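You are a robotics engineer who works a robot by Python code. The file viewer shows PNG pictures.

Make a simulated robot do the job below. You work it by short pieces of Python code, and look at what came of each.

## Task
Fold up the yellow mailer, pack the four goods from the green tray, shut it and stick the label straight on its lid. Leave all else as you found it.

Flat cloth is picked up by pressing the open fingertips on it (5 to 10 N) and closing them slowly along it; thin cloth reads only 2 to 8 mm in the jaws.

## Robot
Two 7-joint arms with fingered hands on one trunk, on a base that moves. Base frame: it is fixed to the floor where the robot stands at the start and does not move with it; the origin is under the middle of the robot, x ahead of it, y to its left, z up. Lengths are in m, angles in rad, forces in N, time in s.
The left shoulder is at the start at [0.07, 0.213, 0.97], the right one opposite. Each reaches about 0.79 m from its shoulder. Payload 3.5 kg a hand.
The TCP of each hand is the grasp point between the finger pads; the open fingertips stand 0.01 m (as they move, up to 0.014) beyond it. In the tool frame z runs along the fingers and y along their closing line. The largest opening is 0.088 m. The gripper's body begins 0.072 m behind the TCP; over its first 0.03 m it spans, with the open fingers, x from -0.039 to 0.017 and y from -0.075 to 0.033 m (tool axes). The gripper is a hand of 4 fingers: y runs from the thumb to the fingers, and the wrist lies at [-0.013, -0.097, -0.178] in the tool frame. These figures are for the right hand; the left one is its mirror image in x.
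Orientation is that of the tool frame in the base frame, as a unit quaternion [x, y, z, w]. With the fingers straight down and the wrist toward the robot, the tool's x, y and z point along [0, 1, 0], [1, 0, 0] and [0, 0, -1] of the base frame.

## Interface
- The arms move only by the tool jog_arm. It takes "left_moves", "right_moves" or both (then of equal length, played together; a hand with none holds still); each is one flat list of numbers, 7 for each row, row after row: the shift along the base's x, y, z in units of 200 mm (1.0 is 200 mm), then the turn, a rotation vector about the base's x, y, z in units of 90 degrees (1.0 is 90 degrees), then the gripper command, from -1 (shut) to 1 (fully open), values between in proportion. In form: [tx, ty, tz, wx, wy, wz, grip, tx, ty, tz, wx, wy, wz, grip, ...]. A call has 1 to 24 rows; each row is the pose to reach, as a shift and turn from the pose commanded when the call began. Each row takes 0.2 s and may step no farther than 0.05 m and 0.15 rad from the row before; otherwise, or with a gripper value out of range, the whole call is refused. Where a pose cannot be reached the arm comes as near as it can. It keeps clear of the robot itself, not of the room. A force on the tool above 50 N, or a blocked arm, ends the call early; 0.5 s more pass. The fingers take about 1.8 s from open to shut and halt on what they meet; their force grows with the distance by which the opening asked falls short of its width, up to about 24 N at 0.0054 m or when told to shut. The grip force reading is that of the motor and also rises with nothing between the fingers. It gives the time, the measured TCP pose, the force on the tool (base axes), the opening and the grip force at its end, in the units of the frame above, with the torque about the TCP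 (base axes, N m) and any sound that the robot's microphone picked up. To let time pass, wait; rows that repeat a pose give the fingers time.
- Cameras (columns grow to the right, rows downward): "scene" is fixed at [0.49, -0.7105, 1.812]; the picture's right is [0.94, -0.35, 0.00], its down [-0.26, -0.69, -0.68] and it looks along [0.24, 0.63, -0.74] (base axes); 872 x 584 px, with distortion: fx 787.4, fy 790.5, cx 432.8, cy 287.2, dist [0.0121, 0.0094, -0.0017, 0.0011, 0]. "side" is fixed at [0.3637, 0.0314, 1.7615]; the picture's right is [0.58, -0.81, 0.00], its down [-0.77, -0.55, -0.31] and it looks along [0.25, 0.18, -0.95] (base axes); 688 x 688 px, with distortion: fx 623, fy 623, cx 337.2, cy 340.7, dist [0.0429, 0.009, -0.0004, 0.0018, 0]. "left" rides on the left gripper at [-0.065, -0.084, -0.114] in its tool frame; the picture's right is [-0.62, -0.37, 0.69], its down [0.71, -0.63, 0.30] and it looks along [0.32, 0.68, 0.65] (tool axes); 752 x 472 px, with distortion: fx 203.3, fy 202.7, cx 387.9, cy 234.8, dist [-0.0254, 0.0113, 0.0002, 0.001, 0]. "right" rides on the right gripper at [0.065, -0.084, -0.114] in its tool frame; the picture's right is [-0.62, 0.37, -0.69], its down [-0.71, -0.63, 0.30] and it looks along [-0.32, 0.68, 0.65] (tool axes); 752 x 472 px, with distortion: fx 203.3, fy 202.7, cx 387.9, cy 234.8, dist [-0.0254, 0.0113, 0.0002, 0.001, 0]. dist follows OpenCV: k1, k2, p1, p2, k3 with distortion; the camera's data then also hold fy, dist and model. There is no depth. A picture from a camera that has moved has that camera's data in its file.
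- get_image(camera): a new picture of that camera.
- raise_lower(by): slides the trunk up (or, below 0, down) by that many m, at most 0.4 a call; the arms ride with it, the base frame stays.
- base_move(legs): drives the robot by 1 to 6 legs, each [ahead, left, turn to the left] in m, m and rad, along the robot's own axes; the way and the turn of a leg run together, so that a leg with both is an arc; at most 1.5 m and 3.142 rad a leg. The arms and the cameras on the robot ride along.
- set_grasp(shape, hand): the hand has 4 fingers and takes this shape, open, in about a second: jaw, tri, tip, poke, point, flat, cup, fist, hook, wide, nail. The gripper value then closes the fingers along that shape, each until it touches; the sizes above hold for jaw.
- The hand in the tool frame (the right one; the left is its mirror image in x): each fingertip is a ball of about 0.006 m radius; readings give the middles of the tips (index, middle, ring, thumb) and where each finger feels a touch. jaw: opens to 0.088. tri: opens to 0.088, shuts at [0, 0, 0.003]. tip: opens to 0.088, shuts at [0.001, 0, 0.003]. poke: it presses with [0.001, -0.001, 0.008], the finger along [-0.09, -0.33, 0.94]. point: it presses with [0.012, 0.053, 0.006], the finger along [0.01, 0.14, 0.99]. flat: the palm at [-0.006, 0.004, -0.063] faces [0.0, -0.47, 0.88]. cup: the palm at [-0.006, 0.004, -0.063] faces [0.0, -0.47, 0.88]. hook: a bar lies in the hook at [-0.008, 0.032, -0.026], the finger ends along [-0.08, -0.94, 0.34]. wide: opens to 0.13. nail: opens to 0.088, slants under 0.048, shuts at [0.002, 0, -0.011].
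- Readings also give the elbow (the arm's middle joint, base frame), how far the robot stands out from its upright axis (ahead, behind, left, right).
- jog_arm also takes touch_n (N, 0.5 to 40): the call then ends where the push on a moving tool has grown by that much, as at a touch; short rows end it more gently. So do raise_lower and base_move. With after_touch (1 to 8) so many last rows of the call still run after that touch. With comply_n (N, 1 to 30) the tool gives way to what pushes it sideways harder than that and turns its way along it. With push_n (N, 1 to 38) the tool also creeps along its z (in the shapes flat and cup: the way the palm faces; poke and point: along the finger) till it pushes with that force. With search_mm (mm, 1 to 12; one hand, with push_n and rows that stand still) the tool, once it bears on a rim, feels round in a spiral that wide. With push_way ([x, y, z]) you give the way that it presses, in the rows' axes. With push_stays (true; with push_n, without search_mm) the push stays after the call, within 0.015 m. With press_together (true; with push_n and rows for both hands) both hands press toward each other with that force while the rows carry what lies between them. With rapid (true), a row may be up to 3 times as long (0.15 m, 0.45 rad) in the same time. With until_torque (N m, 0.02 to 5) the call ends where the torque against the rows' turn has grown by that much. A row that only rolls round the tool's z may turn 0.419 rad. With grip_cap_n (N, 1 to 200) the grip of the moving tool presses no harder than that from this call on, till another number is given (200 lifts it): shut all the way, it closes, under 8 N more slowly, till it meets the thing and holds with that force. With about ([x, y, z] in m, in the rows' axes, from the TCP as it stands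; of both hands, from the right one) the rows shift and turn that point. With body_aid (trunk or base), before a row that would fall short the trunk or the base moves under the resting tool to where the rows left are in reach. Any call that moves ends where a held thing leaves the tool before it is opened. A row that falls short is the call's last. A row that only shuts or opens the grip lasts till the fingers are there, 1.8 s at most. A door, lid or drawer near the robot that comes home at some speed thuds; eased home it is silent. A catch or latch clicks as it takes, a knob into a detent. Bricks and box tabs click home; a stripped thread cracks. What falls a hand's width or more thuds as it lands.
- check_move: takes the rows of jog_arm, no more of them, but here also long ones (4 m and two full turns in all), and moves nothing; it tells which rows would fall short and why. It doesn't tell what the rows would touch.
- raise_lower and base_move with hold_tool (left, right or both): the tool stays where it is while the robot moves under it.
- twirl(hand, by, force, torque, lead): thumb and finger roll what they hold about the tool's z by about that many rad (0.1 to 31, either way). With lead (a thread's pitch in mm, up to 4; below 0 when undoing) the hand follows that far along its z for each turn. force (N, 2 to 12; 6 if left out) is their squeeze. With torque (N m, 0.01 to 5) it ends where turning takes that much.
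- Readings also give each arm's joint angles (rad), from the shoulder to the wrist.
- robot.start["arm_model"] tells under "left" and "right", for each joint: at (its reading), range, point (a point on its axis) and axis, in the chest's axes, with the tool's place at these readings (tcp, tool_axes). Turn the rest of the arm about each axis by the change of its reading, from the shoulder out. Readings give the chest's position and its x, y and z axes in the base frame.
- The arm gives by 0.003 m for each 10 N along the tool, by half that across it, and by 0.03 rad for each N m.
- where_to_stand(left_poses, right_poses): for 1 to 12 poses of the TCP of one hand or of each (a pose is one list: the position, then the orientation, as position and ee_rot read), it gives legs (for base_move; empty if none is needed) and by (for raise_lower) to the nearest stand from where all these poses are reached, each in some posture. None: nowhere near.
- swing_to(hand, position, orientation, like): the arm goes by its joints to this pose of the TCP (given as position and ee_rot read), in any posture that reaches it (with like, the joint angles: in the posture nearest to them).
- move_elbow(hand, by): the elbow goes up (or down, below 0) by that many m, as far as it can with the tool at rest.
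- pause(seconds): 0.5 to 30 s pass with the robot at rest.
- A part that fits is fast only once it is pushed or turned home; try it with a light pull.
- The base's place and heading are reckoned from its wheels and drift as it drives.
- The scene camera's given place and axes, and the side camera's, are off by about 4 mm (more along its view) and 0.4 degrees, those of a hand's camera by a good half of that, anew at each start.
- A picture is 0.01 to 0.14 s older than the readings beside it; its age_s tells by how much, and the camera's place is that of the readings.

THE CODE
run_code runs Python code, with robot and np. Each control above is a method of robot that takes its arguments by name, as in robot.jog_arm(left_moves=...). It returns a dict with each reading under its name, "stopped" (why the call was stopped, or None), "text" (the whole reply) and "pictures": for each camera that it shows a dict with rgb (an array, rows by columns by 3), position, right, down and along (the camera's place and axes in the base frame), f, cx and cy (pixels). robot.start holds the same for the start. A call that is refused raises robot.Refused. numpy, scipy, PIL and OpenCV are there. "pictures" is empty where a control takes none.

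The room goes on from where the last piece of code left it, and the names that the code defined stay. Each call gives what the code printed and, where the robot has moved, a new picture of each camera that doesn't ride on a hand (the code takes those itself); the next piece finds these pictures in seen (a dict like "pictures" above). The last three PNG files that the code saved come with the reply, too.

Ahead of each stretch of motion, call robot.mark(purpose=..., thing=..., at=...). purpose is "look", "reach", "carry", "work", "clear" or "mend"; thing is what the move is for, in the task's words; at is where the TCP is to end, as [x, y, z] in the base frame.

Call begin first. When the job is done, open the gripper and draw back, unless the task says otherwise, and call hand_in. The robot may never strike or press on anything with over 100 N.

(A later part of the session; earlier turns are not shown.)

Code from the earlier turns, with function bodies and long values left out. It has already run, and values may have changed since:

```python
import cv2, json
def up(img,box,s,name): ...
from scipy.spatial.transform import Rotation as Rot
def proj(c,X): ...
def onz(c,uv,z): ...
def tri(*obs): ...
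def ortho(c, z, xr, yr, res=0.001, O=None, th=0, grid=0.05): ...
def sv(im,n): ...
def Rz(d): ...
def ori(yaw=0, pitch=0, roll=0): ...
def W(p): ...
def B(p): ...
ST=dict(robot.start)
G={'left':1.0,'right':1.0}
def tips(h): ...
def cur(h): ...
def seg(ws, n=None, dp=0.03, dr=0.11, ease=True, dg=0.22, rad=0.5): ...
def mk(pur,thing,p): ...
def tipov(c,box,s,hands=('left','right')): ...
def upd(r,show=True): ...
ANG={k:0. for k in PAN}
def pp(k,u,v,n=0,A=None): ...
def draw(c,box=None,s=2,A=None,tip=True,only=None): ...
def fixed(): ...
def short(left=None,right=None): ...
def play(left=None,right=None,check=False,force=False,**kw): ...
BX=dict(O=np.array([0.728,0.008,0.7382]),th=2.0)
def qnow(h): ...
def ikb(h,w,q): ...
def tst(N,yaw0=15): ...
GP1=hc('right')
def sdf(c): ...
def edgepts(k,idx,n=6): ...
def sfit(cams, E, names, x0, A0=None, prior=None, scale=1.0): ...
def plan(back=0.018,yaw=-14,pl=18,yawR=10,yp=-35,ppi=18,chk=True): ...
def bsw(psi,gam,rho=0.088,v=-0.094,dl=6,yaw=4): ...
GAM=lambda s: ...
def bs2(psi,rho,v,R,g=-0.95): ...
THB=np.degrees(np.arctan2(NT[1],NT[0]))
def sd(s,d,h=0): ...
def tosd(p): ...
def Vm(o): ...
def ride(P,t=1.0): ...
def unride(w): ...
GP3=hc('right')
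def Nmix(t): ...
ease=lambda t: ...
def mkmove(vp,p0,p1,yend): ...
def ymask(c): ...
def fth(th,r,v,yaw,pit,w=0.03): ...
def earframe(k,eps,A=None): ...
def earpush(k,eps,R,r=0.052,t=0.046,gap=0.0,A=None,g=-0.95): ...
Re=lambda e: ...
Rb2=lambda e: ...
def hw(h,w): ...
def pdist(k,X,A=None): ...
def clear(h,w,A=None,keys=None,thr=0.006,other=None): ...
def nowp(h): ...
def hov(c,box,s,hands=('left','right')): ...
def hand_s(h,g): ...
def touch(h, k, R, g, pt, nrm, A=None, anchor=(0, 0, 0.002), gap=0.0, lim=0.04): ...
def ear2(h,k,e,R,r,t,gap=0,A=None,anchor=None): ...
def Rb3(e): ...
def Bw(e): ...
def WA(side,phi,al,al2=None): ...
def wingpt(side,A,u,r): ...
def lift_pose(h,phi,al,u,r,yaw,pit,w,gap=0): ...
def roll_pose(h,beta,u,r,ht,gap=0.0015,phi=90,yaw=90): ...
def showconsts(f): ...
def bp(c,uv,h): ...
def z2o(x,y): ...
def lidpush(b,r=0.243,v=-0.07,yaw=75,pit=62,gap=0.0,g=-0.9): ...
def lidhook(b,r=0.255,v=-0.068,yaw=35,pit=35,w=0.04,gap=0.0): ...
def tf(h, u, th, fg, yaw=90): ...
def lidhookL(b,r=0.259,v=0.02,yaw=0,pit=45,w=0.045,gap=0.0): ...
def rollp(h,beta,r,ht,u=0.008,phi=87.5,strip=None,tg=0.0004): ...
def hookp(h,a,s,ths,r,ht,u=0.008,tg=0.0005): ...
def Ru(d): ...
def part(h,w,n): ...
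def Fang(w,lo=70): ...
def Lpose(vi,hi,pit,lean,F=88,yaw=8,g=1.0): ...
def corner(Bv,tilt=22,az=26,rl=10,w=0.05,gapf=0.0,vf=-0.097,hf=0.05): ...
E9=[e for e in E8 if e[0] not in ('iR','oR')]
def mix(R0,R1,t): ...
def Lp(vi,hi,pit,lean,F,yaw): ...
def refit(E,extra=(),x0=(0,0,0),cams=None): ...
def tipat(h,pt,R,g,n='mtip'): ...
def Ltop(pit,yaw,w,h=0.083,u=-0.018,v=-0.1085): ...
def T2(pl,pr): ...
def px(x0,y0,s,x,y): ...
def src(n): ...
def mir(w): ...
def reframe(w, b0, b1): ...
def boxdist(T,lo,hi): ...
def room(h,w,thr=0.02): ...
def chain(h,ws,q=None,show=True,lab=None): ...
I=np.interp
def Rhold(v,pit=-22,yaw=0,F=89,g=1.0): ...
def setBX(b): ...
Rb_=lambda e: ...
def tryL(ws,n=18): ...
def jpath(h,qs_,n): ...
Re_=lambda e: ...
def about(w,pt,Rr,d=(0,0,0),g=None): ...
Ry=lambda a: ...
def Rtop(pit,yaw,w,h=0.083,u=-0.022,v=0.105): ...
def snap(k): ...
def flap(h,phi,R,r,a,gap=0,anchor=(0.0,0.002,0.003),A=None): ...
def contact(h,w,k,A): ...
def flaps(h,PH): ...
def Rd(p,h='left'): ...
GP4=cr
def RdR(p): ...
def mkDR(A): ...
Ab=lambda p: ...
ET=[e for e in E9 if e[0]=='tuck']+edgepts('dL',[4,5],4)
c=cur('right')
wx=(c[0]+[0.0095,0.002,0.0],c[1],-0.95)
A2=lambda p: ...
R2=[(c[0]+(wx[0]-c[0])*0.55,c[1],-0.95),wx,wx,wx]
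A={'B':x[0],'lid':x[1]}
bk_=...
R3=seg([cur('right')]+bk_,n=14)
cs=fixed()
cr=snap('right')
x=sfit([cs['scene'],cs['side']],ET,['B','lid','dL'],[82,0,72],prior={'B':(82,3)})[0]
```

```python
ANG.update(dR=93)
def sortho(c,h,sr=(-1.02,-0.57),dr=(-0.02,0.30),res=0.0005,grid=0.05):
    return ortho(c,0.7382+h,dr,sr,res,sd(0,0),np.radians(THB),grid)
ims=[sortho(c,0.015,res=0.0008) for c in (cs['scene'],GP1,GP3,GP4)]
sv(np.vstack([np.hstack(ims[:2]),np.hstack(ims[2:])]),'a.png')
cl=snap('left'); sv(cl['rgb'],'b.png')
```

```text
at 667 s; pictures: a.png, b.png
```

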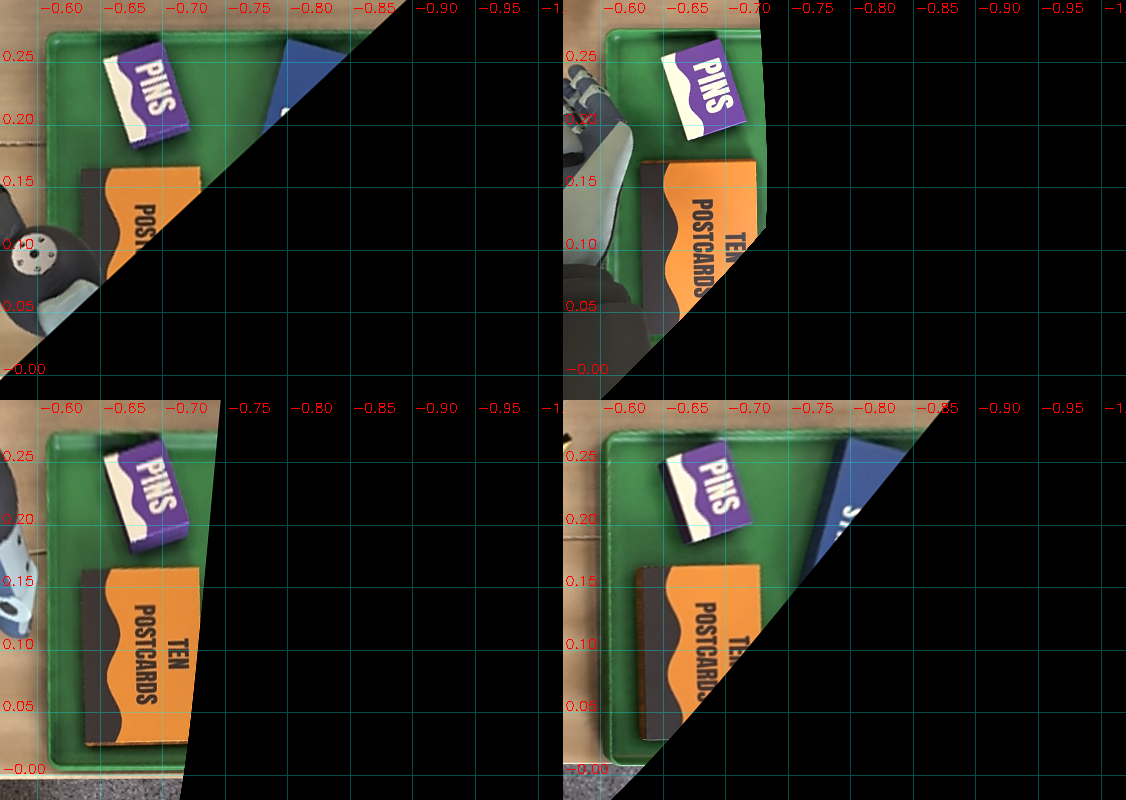

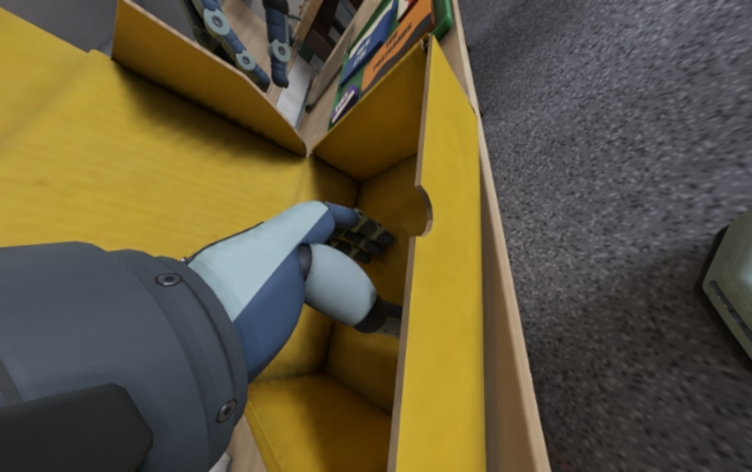

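```python
def bp(s,d,h,yaw=0,pit=0,g=1.0,roll=0): return (B(sd(s,d,h)),Rz(THB-BX['th'])@ori(yaw,pit,roll),g)
c=cur('right'); cl_=cur('left'); cmdL=(cl_[0]+[0,0,-0.013],cl_[1],cl_[2])
Rv=bp(-0.82,0.07,0.15,-10,0,1.0)
RR=seg([c,(c[0]+[-0.02,-0.05,0.01],mix(c[1],Rv[1],0.15),-0.6),Rv],n=16)
Lw=(np.array([-0.04,0.165,0.135]),ori(-60,32),-0.95)
LL=seg([cmdL,(cl_[0]+[-0.004,0,0.045],cl_[1],cl_[2]),(np.array([-0.035,0.04,0.125]),ori(-53,10),-0.2),Lw],n=16)
print(short(left=LL,right=RR),[(i,a_) for i,(l,r_) in enumerate(zip(LL,RR)) for a_ in [clear('left',l,thr=0.01)+clear('right',r_,thr=0.008)] if a_], max(Rot.from_matrix(a[1]@b[1].T).magnitude() for a,b in zip(RR,RR[1:])))
mk('reach','goods in the green tray',Rv[0])
r=play(left=LL,right=RR,start={'left':cmdL},force=True)
cs=fixed(); cr=snap('right'); cl=snap('left'); GP5=cr
sv(cv2.resize(cr['rgb'],None,fx=1.5,fy=1.5,interpolation=cv2.INTER_CUBIC),'a.png'); sv(sortho(cr,0.015,sr=(-1.1,-0.57)),'b.png'); sv(draw(cl,None,1.4),'c.png')
```

```text
None [(0, ['base:ttip -3', 'bench:ttip -1']), (1, ['base:ttip 9'])] 0.1049767503351303
t 671.4 stopped: None
  l box [-0.043  0.168  0.133] F [0.1 0.1 0.5] w 0.0023 gf 0.1 q [0.92, 1.115, 2.033, 1.806, 0.475, -0.37, -2.072]
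  r box [ 0.034 -0.466  0.15 ] F [-0.7  0.2 -0.3] w 0.0818 gf 0.1 q [2.299, 1.391, 0.754, 1.63, 0.866, 0.136, -1.201]
at 675 s; pictures: scene, side, a.png, b.png, c.png
```

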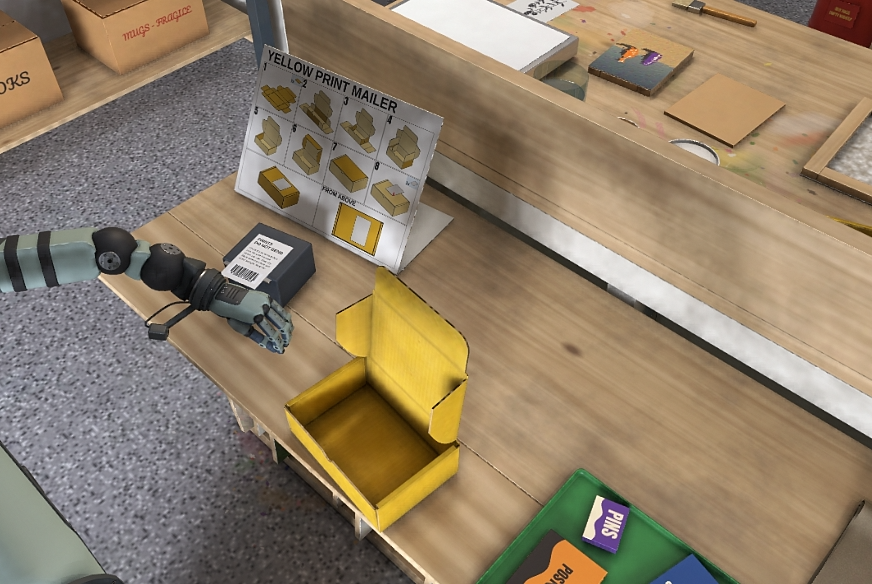

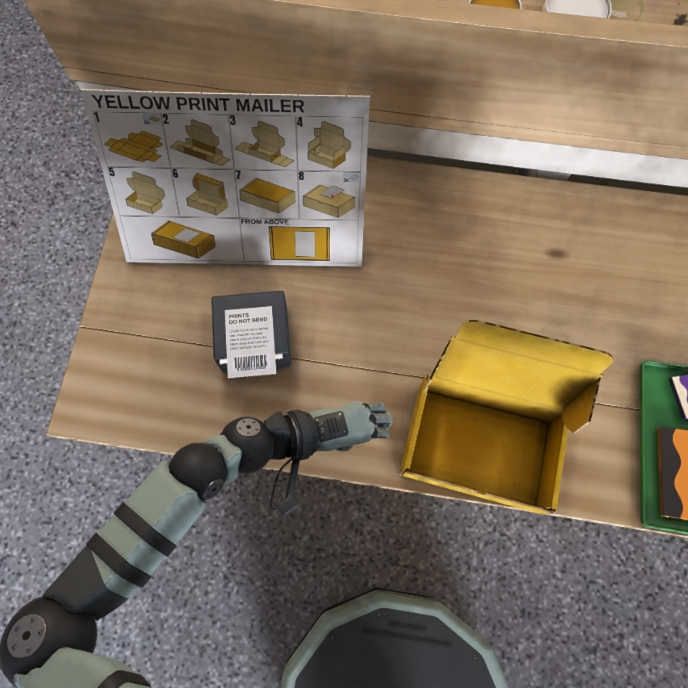

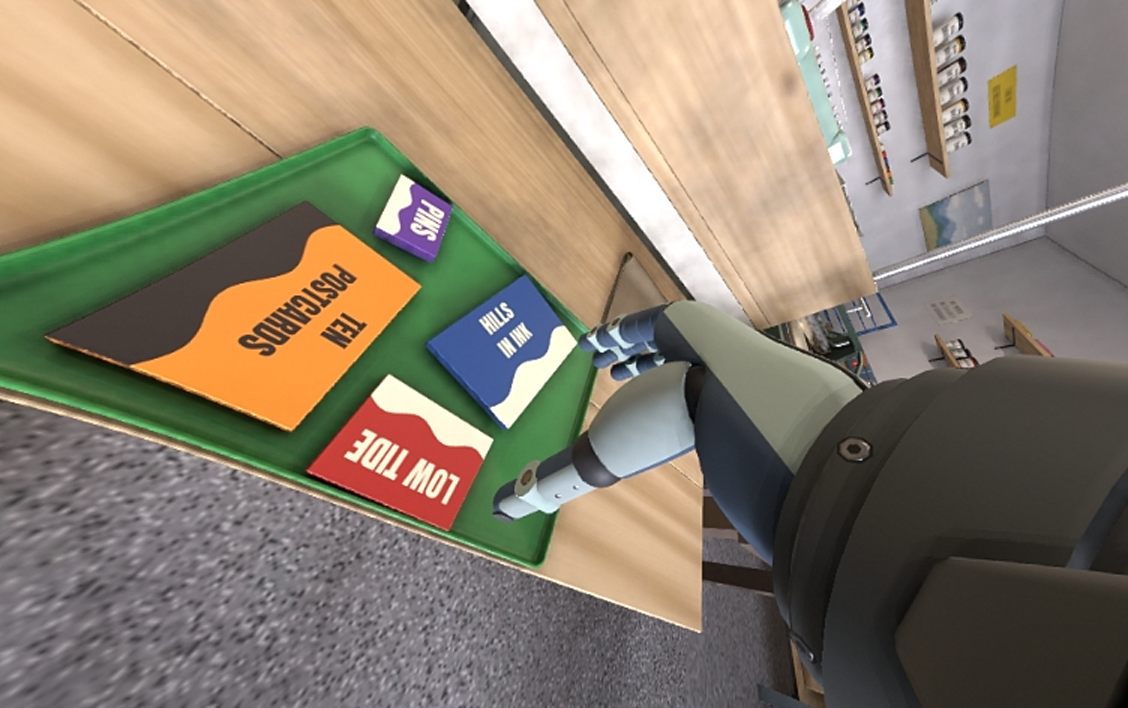

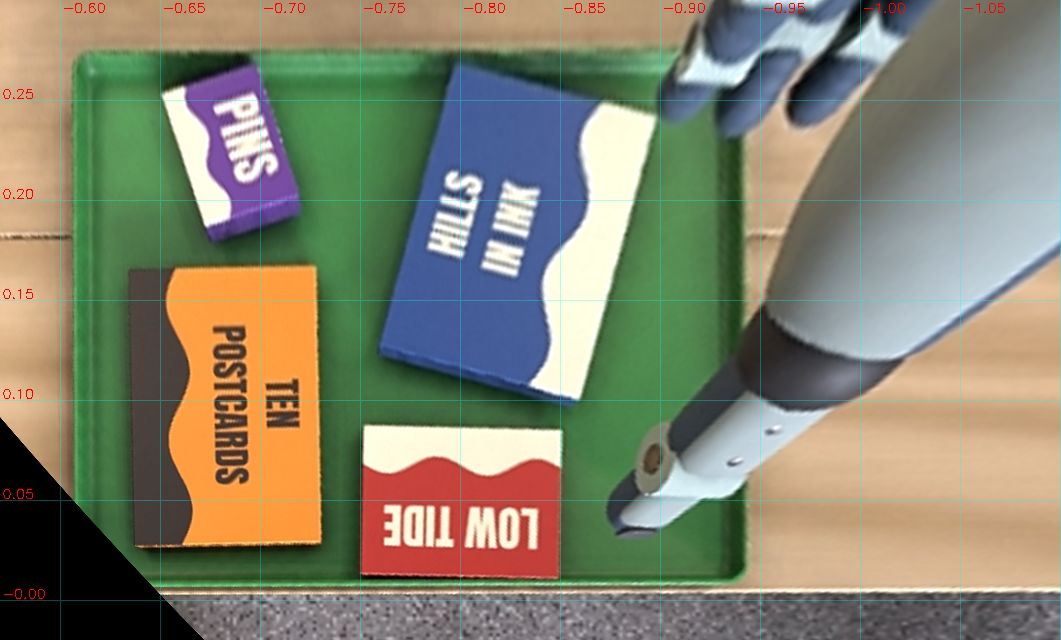

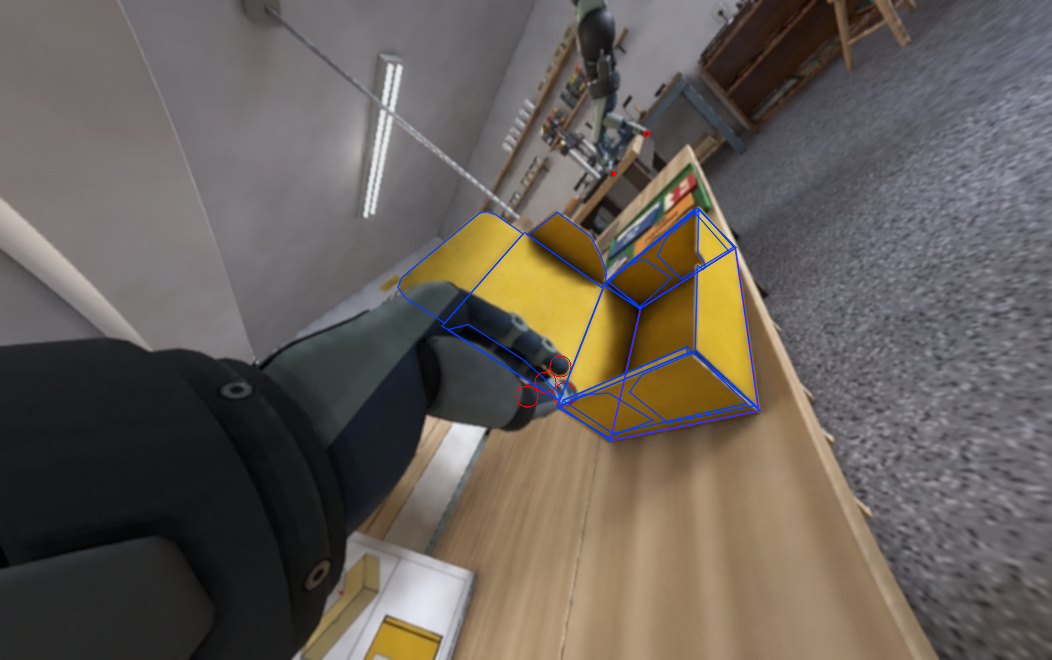

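```python
for z in (0.0,0.15,0.25,0.35): print(z,tosd(onz(cs['side'],(388,590),z)).round(3))
print([l for l in r['text'].split('\n') if l.startswith(('stands out','robot x','trunk','chest'))])
up(GP5['rgb'],(230,100,410,300),5,'a.png'); up(GP4['rgb'],(290,320,420,472),6,'b.png'); up(cs['scene']['rgb'],(520,480,720,584),5,'c.png')
print(tosd(GP5['position']),tosd(GP4['position']))
```

```text
0.0 [-0.299 -0.184 -0.738]
0.15 [-0.286 -0.177 -0.588]
0.25 [-0.277 -0.172 -0.488]
0.35 [-0.268 -0.168 -0.388]
['trunk travel left (down, up): [-0.679, 0.161]', 'robot x, y, heading: [0.1566, -0.2929, 0.479]', 'stands out: [0.564, 0.265, 0.538, 0.559]', 'chest position: [0.156, -0.2902, 1.1142]', 'chest axes: [[0.8886, 0.4586, -0.0026], [-0.4586, 0.8886, 0.0005], [0.0026, 0.0007, 1.0]]']
[-0.74  -0.002  0.266] [-0.458  0.122  0.312]
at 675 s; pictures: a.png, b.png, c.png
```

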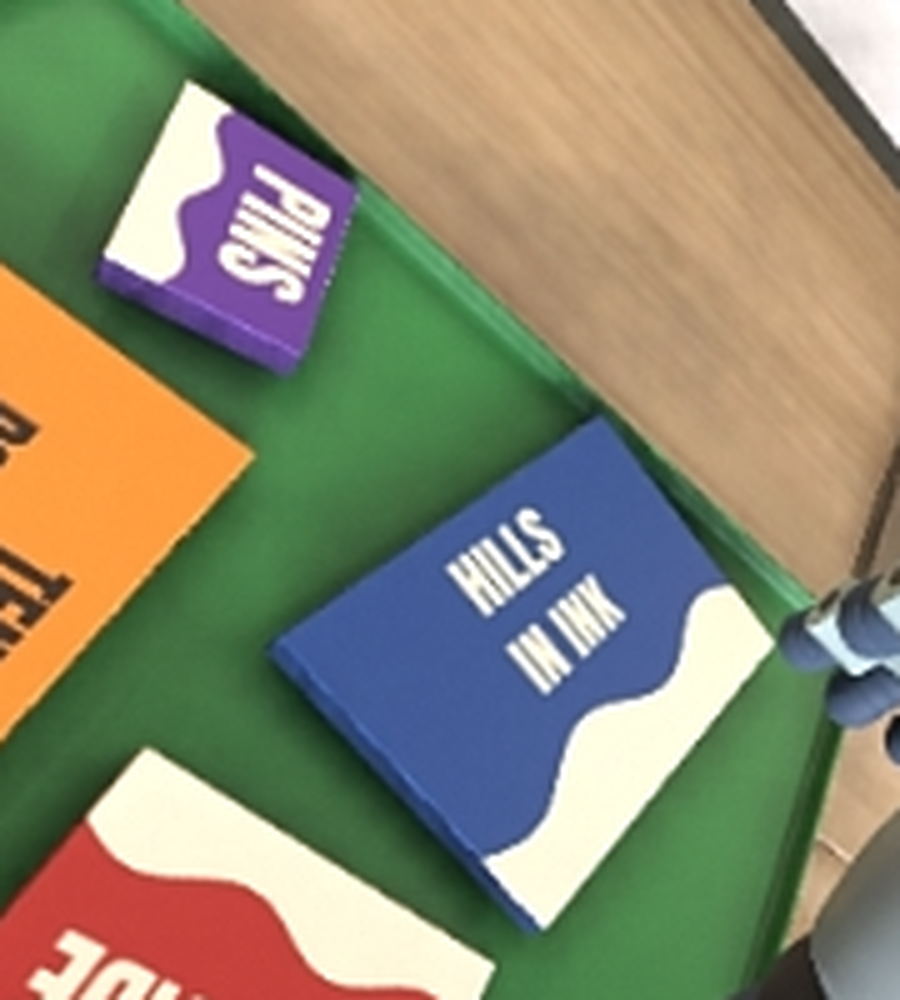

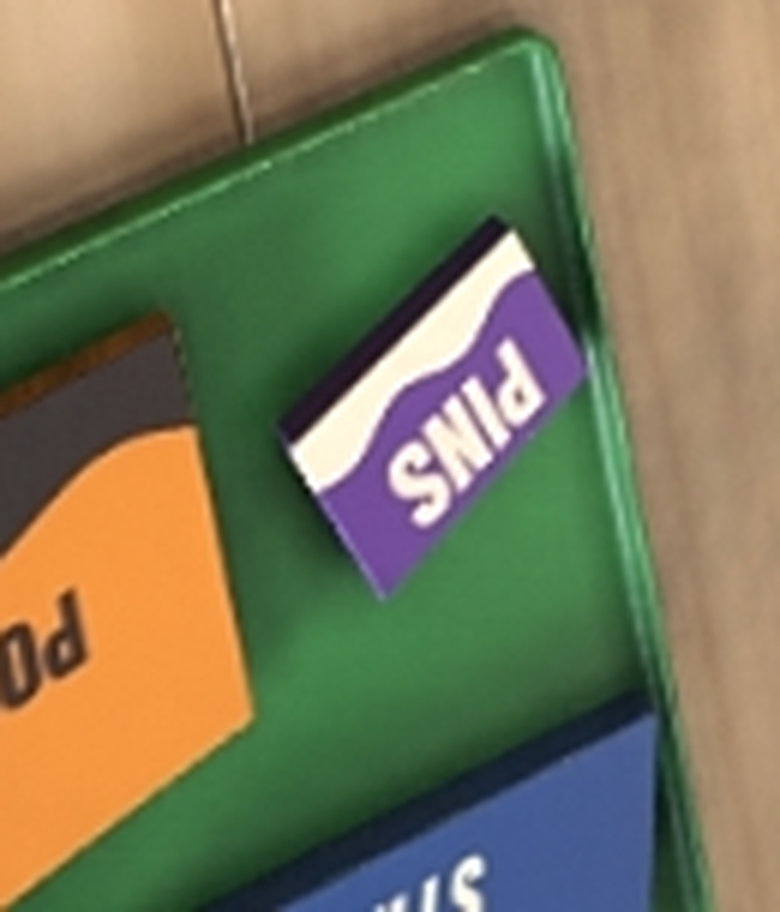

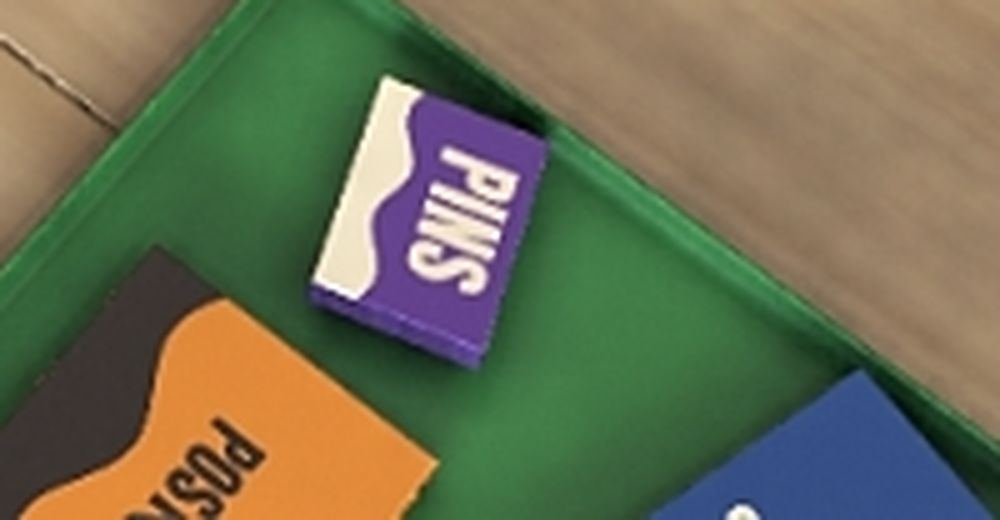

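```python
a5=lambda x,y:(GP5,px(230,100,5,x,y)); a4=lambda x,y:(GP4,px(290,320,6,x,y)); as_=lambda x,y:(cs['scene'],px(520,480,5,x,y))
for n,obs in [('pins far-left',[a5(187,80),a4(513,229),as_(385,73)]),('pins far-right',[a5(358,183),a4(590,372),as_(550,140)]),('pins near-left',[a5(104,256),a4(291,447),as_(313,281)]),('pins near-right',[a5(303,351),a4(385,600),as_(483,350)]),('pins near-left bottom',[a5(97,282),a4(277,425),as_(309,300)]),('cards far-right',[a5(256,456),a4(253,717),as_(440,463)]),('blue far-left',[a5(603,412),a4(657,708),as_(860,367)])]:
    p2,e2=tri(*obs[:2]); p3,e3=tri(obs[0],obs[2]); print(n,tosd(p2).round(4).tolist(),e2,'| scene',tosd(p3).round(4).tolist(),e3)
def hgt(c,top,bot,h):
    P_=onz(c,top,0.7382+h); best=min(((np.linalg.norm(proj(c,P_-[0,0,t])[0]-bot),t) for t in np.arange(0,0.03,0.0002))); return round(best[1],4),round(best[0],2)
print('pins',hgt(GP5,a5(303,351)[1],a5(290,376)[1],0.019),hgt(GP4,a4(513,229)[1],a4(495,212)[1],0.019))
print('blue',hgt(GP5,a5(274,645)[1],a5(268,660)[1],0.015),hgt(GP4,a4(657,708)[1],a4(645,688)[1],0.015),'cards',hgt(GP4,a4(175,322)[1],a4(165,310)[1],0.012))
```

```text
pins far-left [-0.6508, 0.2524, 0.0161] [0.0004, 0.0004] | scene [-0.6511, 0.2531, 0.0151] [0.0007, 0.0007]
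pins far-right [-0.6969, 0.2665, 0.0185] [0.0001, 0.0001] | scene [-0.6981, 0.2666, 0.0183] [0.0012, 0.0012]
pins near-left [-0.6728, 0.1869, 0.0154] [0.0004, 0.0004] | scene [-0.6738, 0.1849, 0.0177] [0.0005, 0.0005]
pins near-right [-0.7187, 0.2019, 0.018] [0.0, 0.0] | scene [-0.7199, 0.1998, 0.0202] [0.001, 0.001]
pins near-left bottom [-0.6736, 0.187, 0.0048] [0.0003, 0.0003] | scene [-0.6749, 0.1839, 0.0086] [0.0004, 0.0004]
cards far-right [-0.728, 0.1686, 0.013] [0.0003, 0.0003] | scene [-0.7285, 0.1695, 0.0106] [0.0008, 0.0008]
blue far-left [-0.7977, 0.2708, 0.0147] [0.0002, 0.0002] | scene [-0.7985, 0.2703, 0.0143] [0.001, 0.001]
pins (np.float64(0.0124), np.float64(0.87)) (np.float64(0.0104), np.float64(0.19))
blue (np.float64(0.0076), np.float64(1.42)) (np.float64(0.0068), np.float64(0.46)) cards (np.float64(0.0066), np.float64(0.55))
at 675 s; pictures: none, as the robot has not moved
```

```python
def rect(c,pts,h):
    P_=np.array([tosd(onz(c,p,0.7382+h))[:2] for p in pts]); ctr=P_.mean(0)
    e1=(P_[1]-P_[0]+P_[2]-P_[3])/2; e2=(P_[3]-P_[0]+P_[2]-P_[1])/2
    return ctr.round(4),np.linalg.norm(e1).round(4),np.linalg.norm(e2).round(4),np.degrees(np.arctan2(e1[0],e1[1])).round(1),np.degrees(np.arctan2(e2[0],e2[1])).round(1)
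f5=lambda x,y:px(230,100,5,x,y); g5=lambda x,y:px(0,0,1.5,x,y)
print('blue',rect(GP5,[f5(274,645),f5(603,412),f5(776,640),f5(541,931)],0.014))
print('pins',rect(GP5,[f5(104,256),f5(187,80),f5(358,183),f5(303,351)],0.017))
print('cards',rect(GP5,[g5(46,336),g5(306,200),g5(422,287),g5(290,431)],0.012))
print('tide',rect(GP5,[g5(307,470),f5(146,746),f5(495,967),g5(449,530)],0.014))
sh=0.07
for nm,s_,d_,yaws in[('blue',-0.829,0.187,(-104.5,75.5)),('tide',-0.80,0.05,(-91,89)),('cards',-0.683,0.098,(-89,91)),('pins',-0.685,0.227,(-72,))]:
    for y in yaws:
        print(nm,y); chain('right',[bp(s_,d_-sh,0.10,y/2),bp(s_,d_-sh,0.08,y),bp(s_,d_-sh,0.012,y)])
```

```text
blue (array([-0.829,  0.185]), np.float64(0.15), np.float64(0.1034), np.float64(-14.9), np.float64(-104.9))
pins (array([-0.685,  0.227]), np.float64(0.0692), np.float64(0.0486), np.float64(18.6), np.float64(-69.2))
cards (array([-0.681,  0.098]), np.float64(0.1399), np.float64(0.0944), np.float64(1.0), np.float64(-89.3))
tide (array([-0.801,  0.05 ]), np.float64(0.0736), np.float64(0.0994), np.float64(-1.2), np.float64(-91.5))
blue -104.5
   0 [ 0.081 -0.472  0.1  ] [-46.2  -0.    0. ] [ 2.    0.92  0.66  1.36  0.92  0.27 -0.22] [0. 0.]
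   1 [ 0.081 -0.472  0.08 ] [-98.4  -0.    0. ] [ 1.73  0.29  0.03  0.79  0.97 -0.64  0.83] [0. 0.]
   2 [ 0.081 -0.472  0.012] [-98.4  -0.    0. ] [ 1.54  0.25 -0.11  0.67  0.74 -0.73  1.05] [0. 0.]
blue 75.5
   0 [ 0.081 -0.472  0.1  ] [43.8 -0.   0. ] [ 1.87  1.01  0.55  0.91  0.23 -0.84 -1.7 ] [0. 0.]
   1 [ 0.081 -0.472  0.08 ] [81.6 -0.   0. ] [ 1.48  0.82  0.65  0.37 -0.01 -1.47 -2.02] [0.03  0.035]
   2 [ 0.081 -0.472  0.012] [81.6 -0.   0. ] [ 1.31  0.81  0.76  0.37 -0.01 -1.37 -2.09] [0.048 0.05 ]
tide -91
   0 [-0.058 -0.457  0.1  ] [-39.4  -0.    0. ] [ 2.13  1.49  0.86  2.02  1.22  0.65 -0.32] [0. 0.]
   1 [-0.058 -0.457  0.08 ] [-84.9  -0.    0. ] [2.22 0.52 0.04 1.86 0.91 0.04 1.01] [0. 0.]
   2 [-0.058 -0.457  0.012] [-84.9  -0.    0. ] [1.99 0.45 0.   1.74 0.76 0.08 1.11] [0. 0.]
tide 89
   0 [-0.058 -0.457  0.1  ] [50.6 -0.   0. ] [ 2.03  1.57  0.98  1.52  0.96 -0.46 -2.27] [0. 0.]
   1 [-0.058 -0.457  0.08 ] [95.1 -0.   0. ] [ 2.16  0.95 -0.13  1.22 -0.22 -1.18 -2.19] [0. 0.]
   2 [-0.058 -0.457  0.012] [95.1 -0.   0. ] [ 1.74  0.94 -0.03  0.97 -0.7  -1.12 -1.87] [0. 0.]
cards -89
   0 [-0.023 -0.336  0.1  ] [-38.4  -0.    0. ] [2.26 0.69 0.39 2.08 0.98 0.45 0.39] [0. 0.]
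   1 [-0.023 -0.336  0.08 ] [-82.9  -0.    0. ] [ 2.13  0.19  0.2   1.81  0.93 -0.16  1.26] [0. 0.]
   2 [-0.023 -0.336  0.012] [-82.9  -0.    0. ] [ 1.92  0.17  0.19  1.68  0.88 -0.09  1.3 ] [0. 0.]
cards 91
   0 [-0.023 -0.336  0.1  ] [51.6 -0.   0. ] [ 2.08  1.36  0.8   1.77  0.67 -0.28 -1.88] [0. 0.]
   1 [-0.023 -0.336  0.08 ] [97.1 -0.   0. ] [ 2.12  0.84  0.17  1.42  0.06 -0.97 -2.19] [0. 0.]
   2 [-0.023 -0.336  0.012] [97.1 -0.   0. ] [ 1.86  0.73  0.04  1.26 -0.45 -0.9  -1.93] [0. 0.]
pins -72
   0 [ 0.106 -0.324  0.1  ] [-29.9  -0.    0. ] [ 1.97  0.67  0.71  1.49  0.9   0.29 -0.14] [0. 0.]
   1 [ 0.106 -0.324  0.08 ] [-65.9  -0.    0. ] [ 1.9   0.22  0.35  1.2   0.99 -0.16  0.64] [0. 0.]
   2 [ 0.106 -0.324  0.012] [-65.9  -0.    0. ] [ 1.73  0.16  0.27  1.08  0.87 -0.17  0.73] [0. 0.]
at 675 s; pictures: none, as the robot has not moved
```

```python
mk('reach','blue booklet in the green tray',bp(-0.829,0.185,0.02)[0])
r=upd(robot.base_move(legs=[[0.075,0.0,0.0]]))
r=upd(robot.set_grasp(shape='wide',hand='right')); G['right']=1.0
print(ST['right_fingertips'],[l for l in r['text'].split('\n') if l.startswith(('robot x','chest p'))])
cs=fixed(); cr=snap('right'); cl=snap('left'); GP6=cr
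sv(cv2.resize(cr['rgb'],None,fx=1.5,fy=1.5,interpolation=cv2.INTER_CUBIC),'a.png'); sv(sortho(cr,0.014,sr=(-1.0,-0.57)),'b.png'); sv(draw(cl,None,1.4),'c.png')
```

```text
t 677.4 stopped: None
  l box [0.034 0.177 0.133] F [ 0.3 -1.   0.1] w 0.0023 gf 0.1 q [0.92, 1.115, 2.033, 1.806, 0.473, -0.37, -2.07]
  r box [ 0.109 -0.458  0.15 ] F [0.  0.4 0.2] w 0.0818 gf 0.0 q [2.3, 1.391, 0.754, 1.632, 0.867, 0.136, -1.201]
t 679.7 stopped: None
  l box [0.034 0.177 0.133] F [-1.2 -0.4 -0.3] w 0.0023 gf 0.1 q [0.92, 1.115, 2.033, 1.805, 0.475, -0.37, -2.072]
  r box [ 0.109 -0.457  0.15 ] F [-0.1 -0.1 -0.2] w 0.1278 gf 0.1 q [2.299, 1.391, 0.754, 1.63, 0.866, 0.136, -1.201]
[[0.005, 0.0697, -0.012], [-0.0098, 0.0676, -0.0086], [-0.0231, 0.0698, -0.0136], [-0.0005, -0.0698, -0.012]] ['robot x, y, heading: [0.2198, -0.2552, 0.48]', 'chest position: [0.2244, -0.2558, 1.1144]']
at 680 s; pictures: scene, side, a.png, b.png, c.png
```

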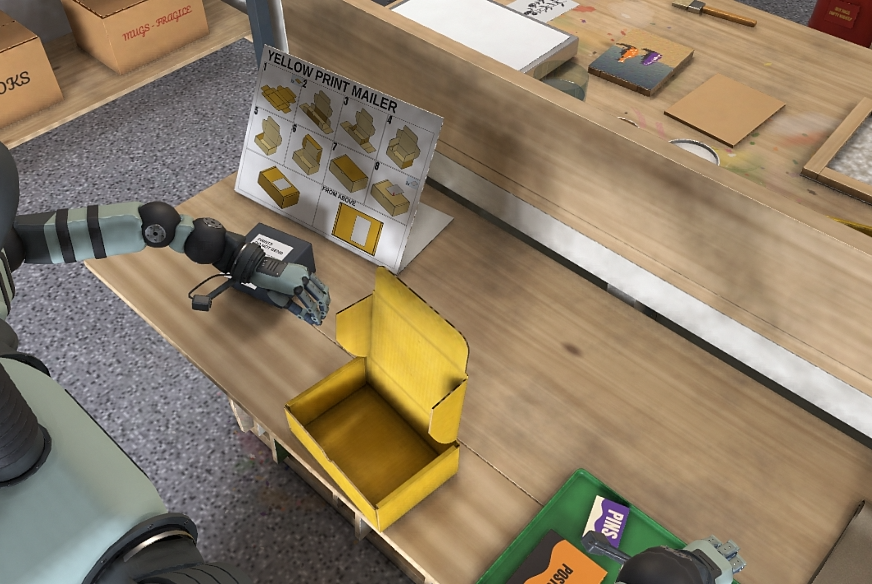

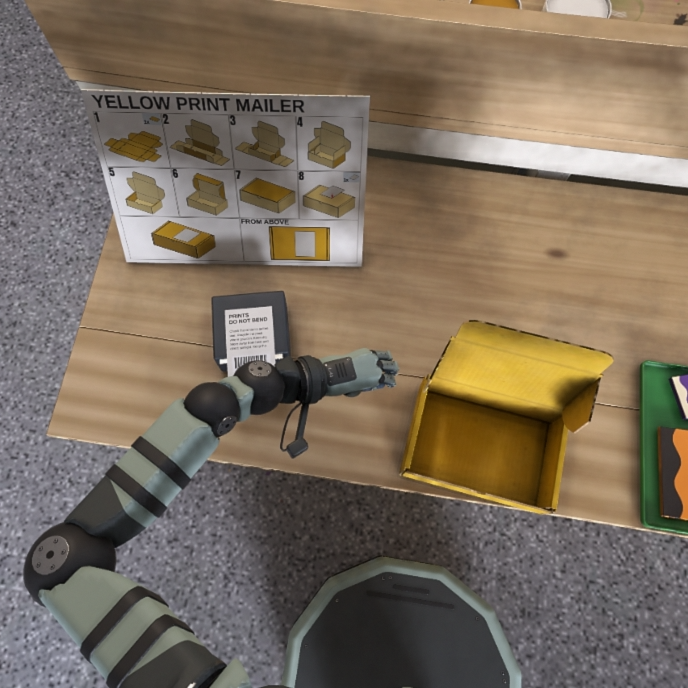

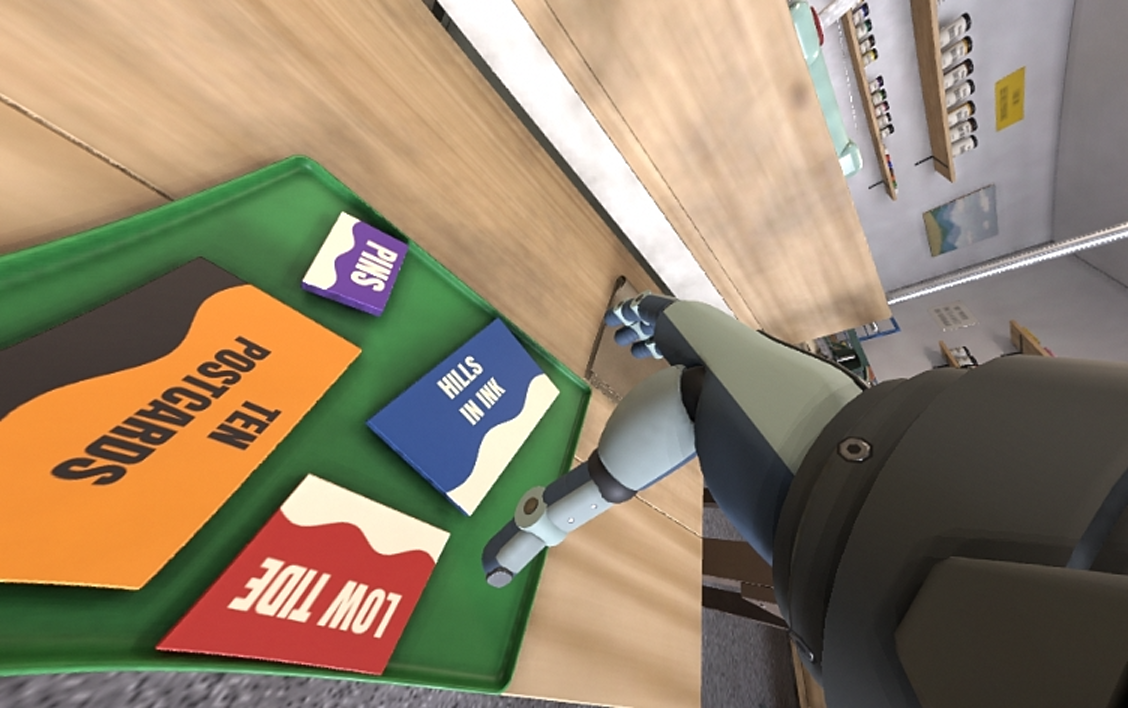

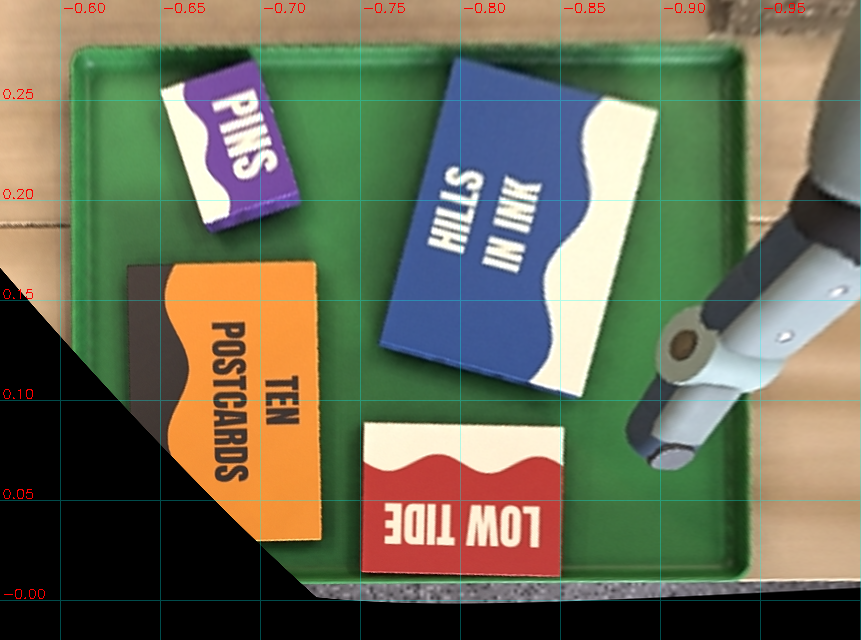

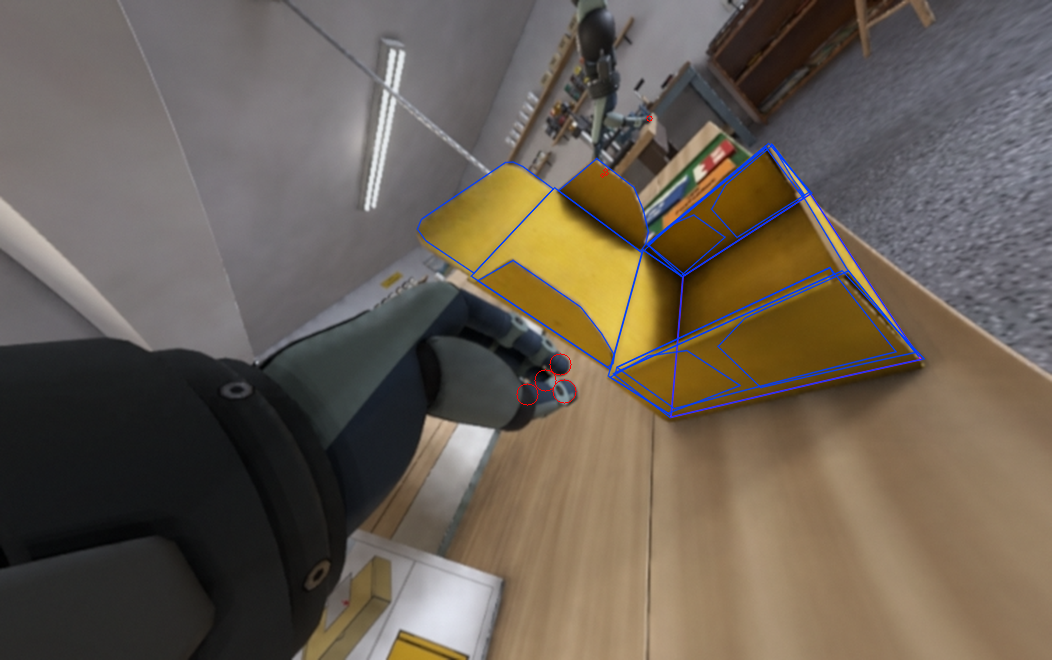

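```python
g6=lambda x,y:px(0,0,1.5,x,y)
rb=rect(GP6,[g6(368,421),g6(500,319),g6(561,393),g6(470,516)],0.014); print(rb)
def gwide(w): return 2*w/0.13-1
def pick(s,d,h,yaw,w,pit=1.2,roll=-1.0,x0=-0.005):
    R=Rz(THB-BX['th'])@ori(yaw,pit,roll); return (B(sd(s,d,h))-R@np.array([x0,0,0]),R,gwide(w))
Pb=pick(rb[0][0],rb[0][1],0.022,-104.9,0.119)
t_=np.array(ST['right_fingertips']); print((t_@Pb[1].T)[:,2].round(4))
RR=seg([cur('right'),(Pb[0]+[0,0,0.05],Rz(12)@Pb[1],Pb[2]),Pb],n=17)
print(short(right=RR), max(Rot.from_matrix(a[1]@b[1].T).magnitude() for a,b in zip(RR,RR[1:])))
mk('reach','blue booklet in the green tray',Pb[0])
r=play(right=RR)
def tipsd(h): return np.array([tosd(W(t)) for t in tips(h)]).round(4)
print(ST['right_fingertips'],tipsd('right'))
cr=snap('right'); GP7=cr
sv(tipov(cr,(0,0,752,472),1.5,('right',)),'a.png'); sv(sortho(cr,0.014,sr=(-0.96,-0.70),dr=(0.0,0.3),res=0.0004,grid=0.02),'b.png')
```

```text
(array([-0.83 ,  0.187]), np.float64(0.148), np.float64(0.1042), np.float64(-15.7), np.float64(-105.1))
[0.013 0.01  0.015 0.011]
None 0.1251660285309496
t 684.4 stopped: None
  l box [0.034 0.178 0.134] F [ 0.  -0.2 -0.2] w 0.0023 gf 0.0 q [0.918, 1.117, 2.035, 1.81, 0.473, -0.368, -2.07]
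  r box [ 0.156 -0.465  0.023] F [ 0.2  0.2 -0.1] w 0.1183 gf 0.0 q [1.4, 0.262, 0.093, 0.325, 1.077, -0.737, 0.672]
[[0.0046, 0.0649, -0.0083], [-0.009, 0.0658, -0.0055], [-0.0232, 0.0659, -0.0098], [-0.0007, -0.0655, -0.008]] [[-0.894  0.179  0.032]
 [-0.892  0.166  0.03 ]
 [-0.888  0.152  0.034]
 [-0.767  0.208  0.03 ]]
at 684 s; pictures: scene, side, a.png, b.png
```

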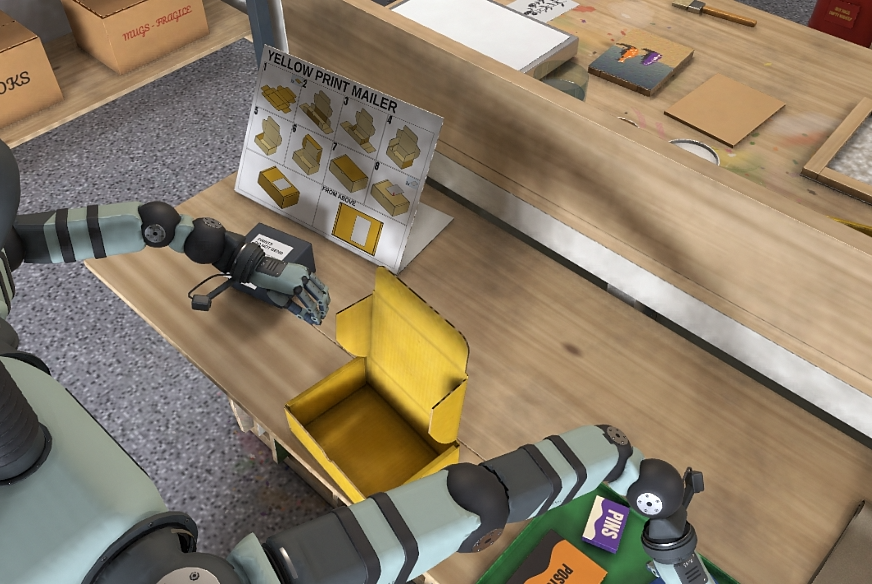

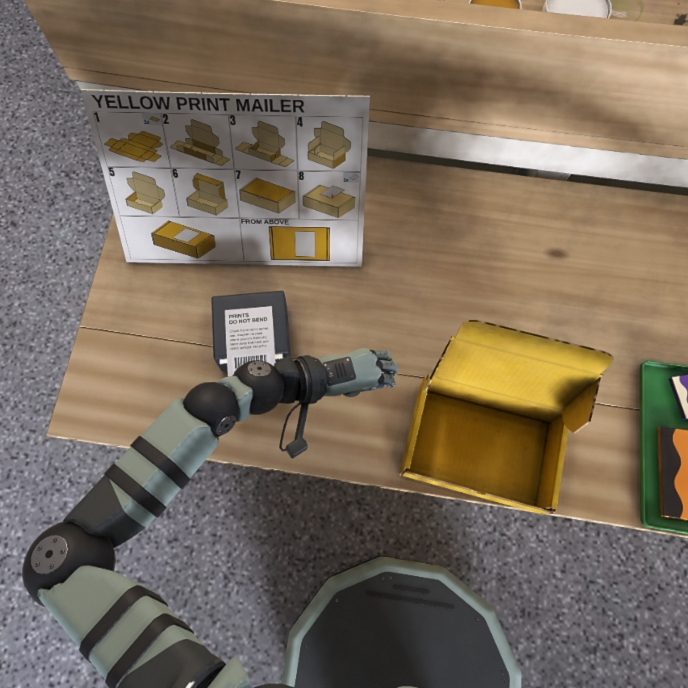

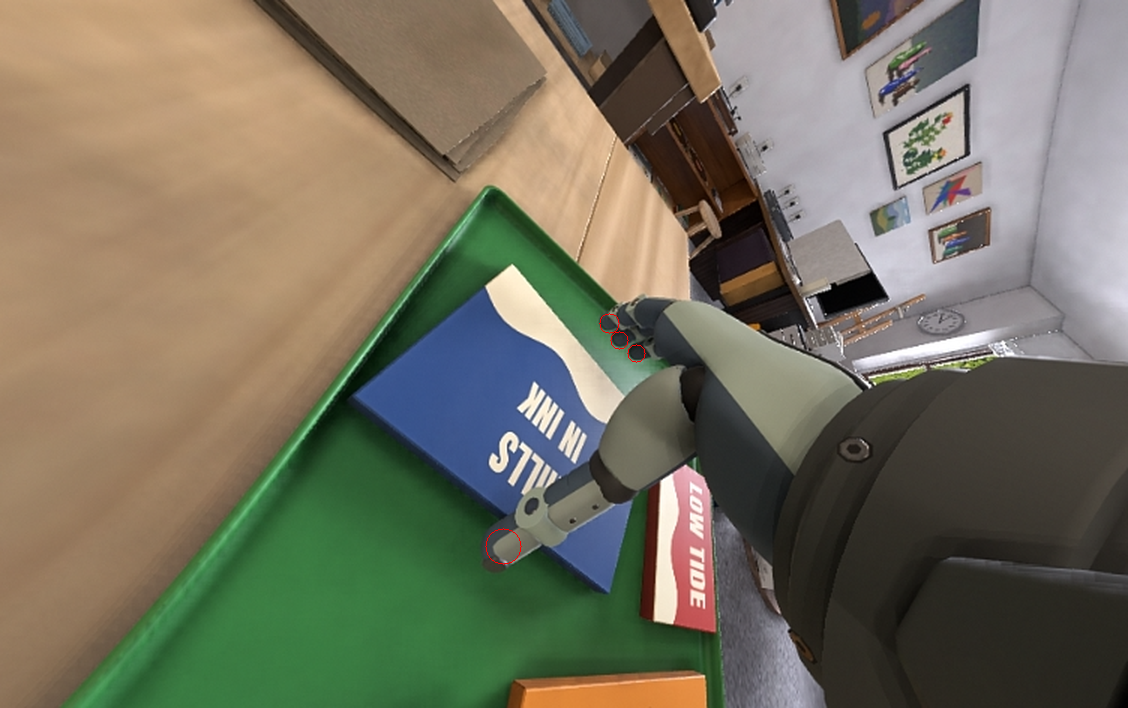

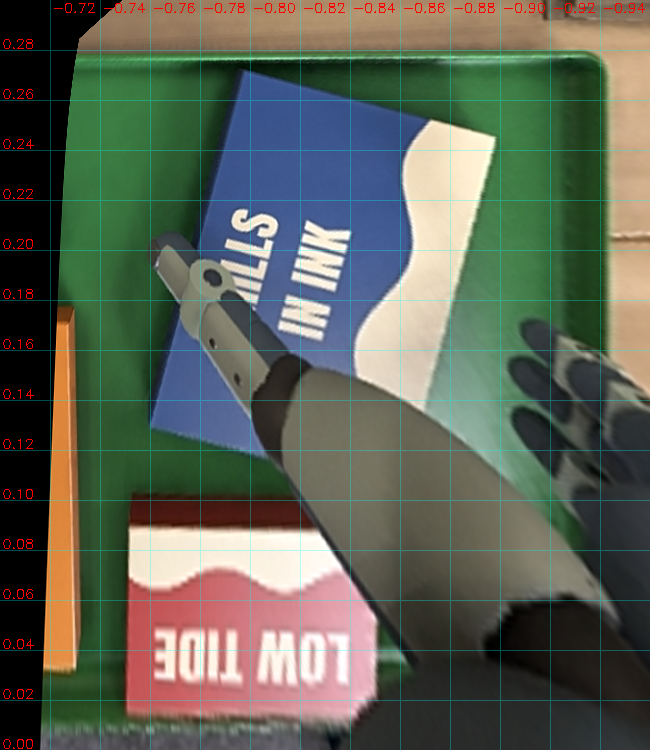

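```python
c=cur('right'); ex=c[1][:,0]
dn=[(c[0]-ex*0.006*min(1,t*2)+[0,0,-0.025*t],c[1],c[2]) for t in (0.25,0.5,0.7,0.85,1.0)]
print(short(right=dn))
mk('reach','blue booklet in the green tray',dn[-2][0])
r=play(right=dn,touch_n=3); print(tipsd('right'))
if r['stopped']:
    c=cur('right')
    r=play(right=[(c[0],c[1],gwide(0.108))]+[(c[0],c[1],gwide(0.09))]*4,push_n=5,push_way=[0,0,-1],grip_cap_n=10,force=True)
    print(tipsd('right'),ST['right_fingertips'])
cr=snap('right'); sv(tipov(cr,(200,130,520,440),3,('right',)),'a.png')
```

```text
None
t 686.3 stopped: stopped in row 5 (right hand): the force on the tool changed by as much as was asked; the commanded pose now lies on the row's line, as far along as the tool got
  l box [0.034 0.178 0.134] F [-0.4  0.1  0.2] w 0.0023 gf 0.0 q [0.918, 1.117, 2.035, 1.81, 0.473, -0.368, -2.07]
  r box [ 0.15  -0.466  0.002] F [-0.5 -0.4  1.7] w 0.1184 gf 0.0 q [1.361, 0.265, 0.119, 0.323, 1.056, -0.707, 0.702]
  | right_touch: [-, -, -, [0.0006, -0.066, -0.0034]]
[[-0.894  0.173  0.012]
 [-0.892  0.159  0.011]
 [-0.888  0.146  0.014]
 [-0.767  0.202  0.009]]
t 687.9 stopped: None
  l box [0.033 0.178 0.133] F [ 0.6  1.  -0.8] w 0.0023 gf 0.2 q [0.918, 1.115, 2.033, 1.806, 0.473, -0.37, -2.072]
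  r box [ 0.151 -0.465  0.006] F [-0.2  0.8  7.5] w 0.106 gf 9.5 q [1.368, 0.264, 0.115, 0.325, 1.059, -0.709, 0.7]
  | left_mean force: [-0.09, 0.16, -0.06]
  | right_mean force: [-0.48, 0.67, 6.99]
  | right_touch: [[0.0066, 0.0517, -0.007], [-0.0077, 0.0612, 0.0038], [-0.0229, 0.0515, -0.0049], [0.0003, -0.0556, -0.005]]
[[-0.885  0.177  0.009]
 [-0.883  0.163  0.009]
 [-0.877  0.15   0.011]
 [-0.772  0.201  0.009]] [[0.0046, 0.0556, -0.0022], [-0.0093, 0.058, -0.0019], [-0.0229, 0.0548, -0.0029], [-0.0006, -0.0592, -0.0037]]
at 688 s; pictures: scene, side, a.png
```

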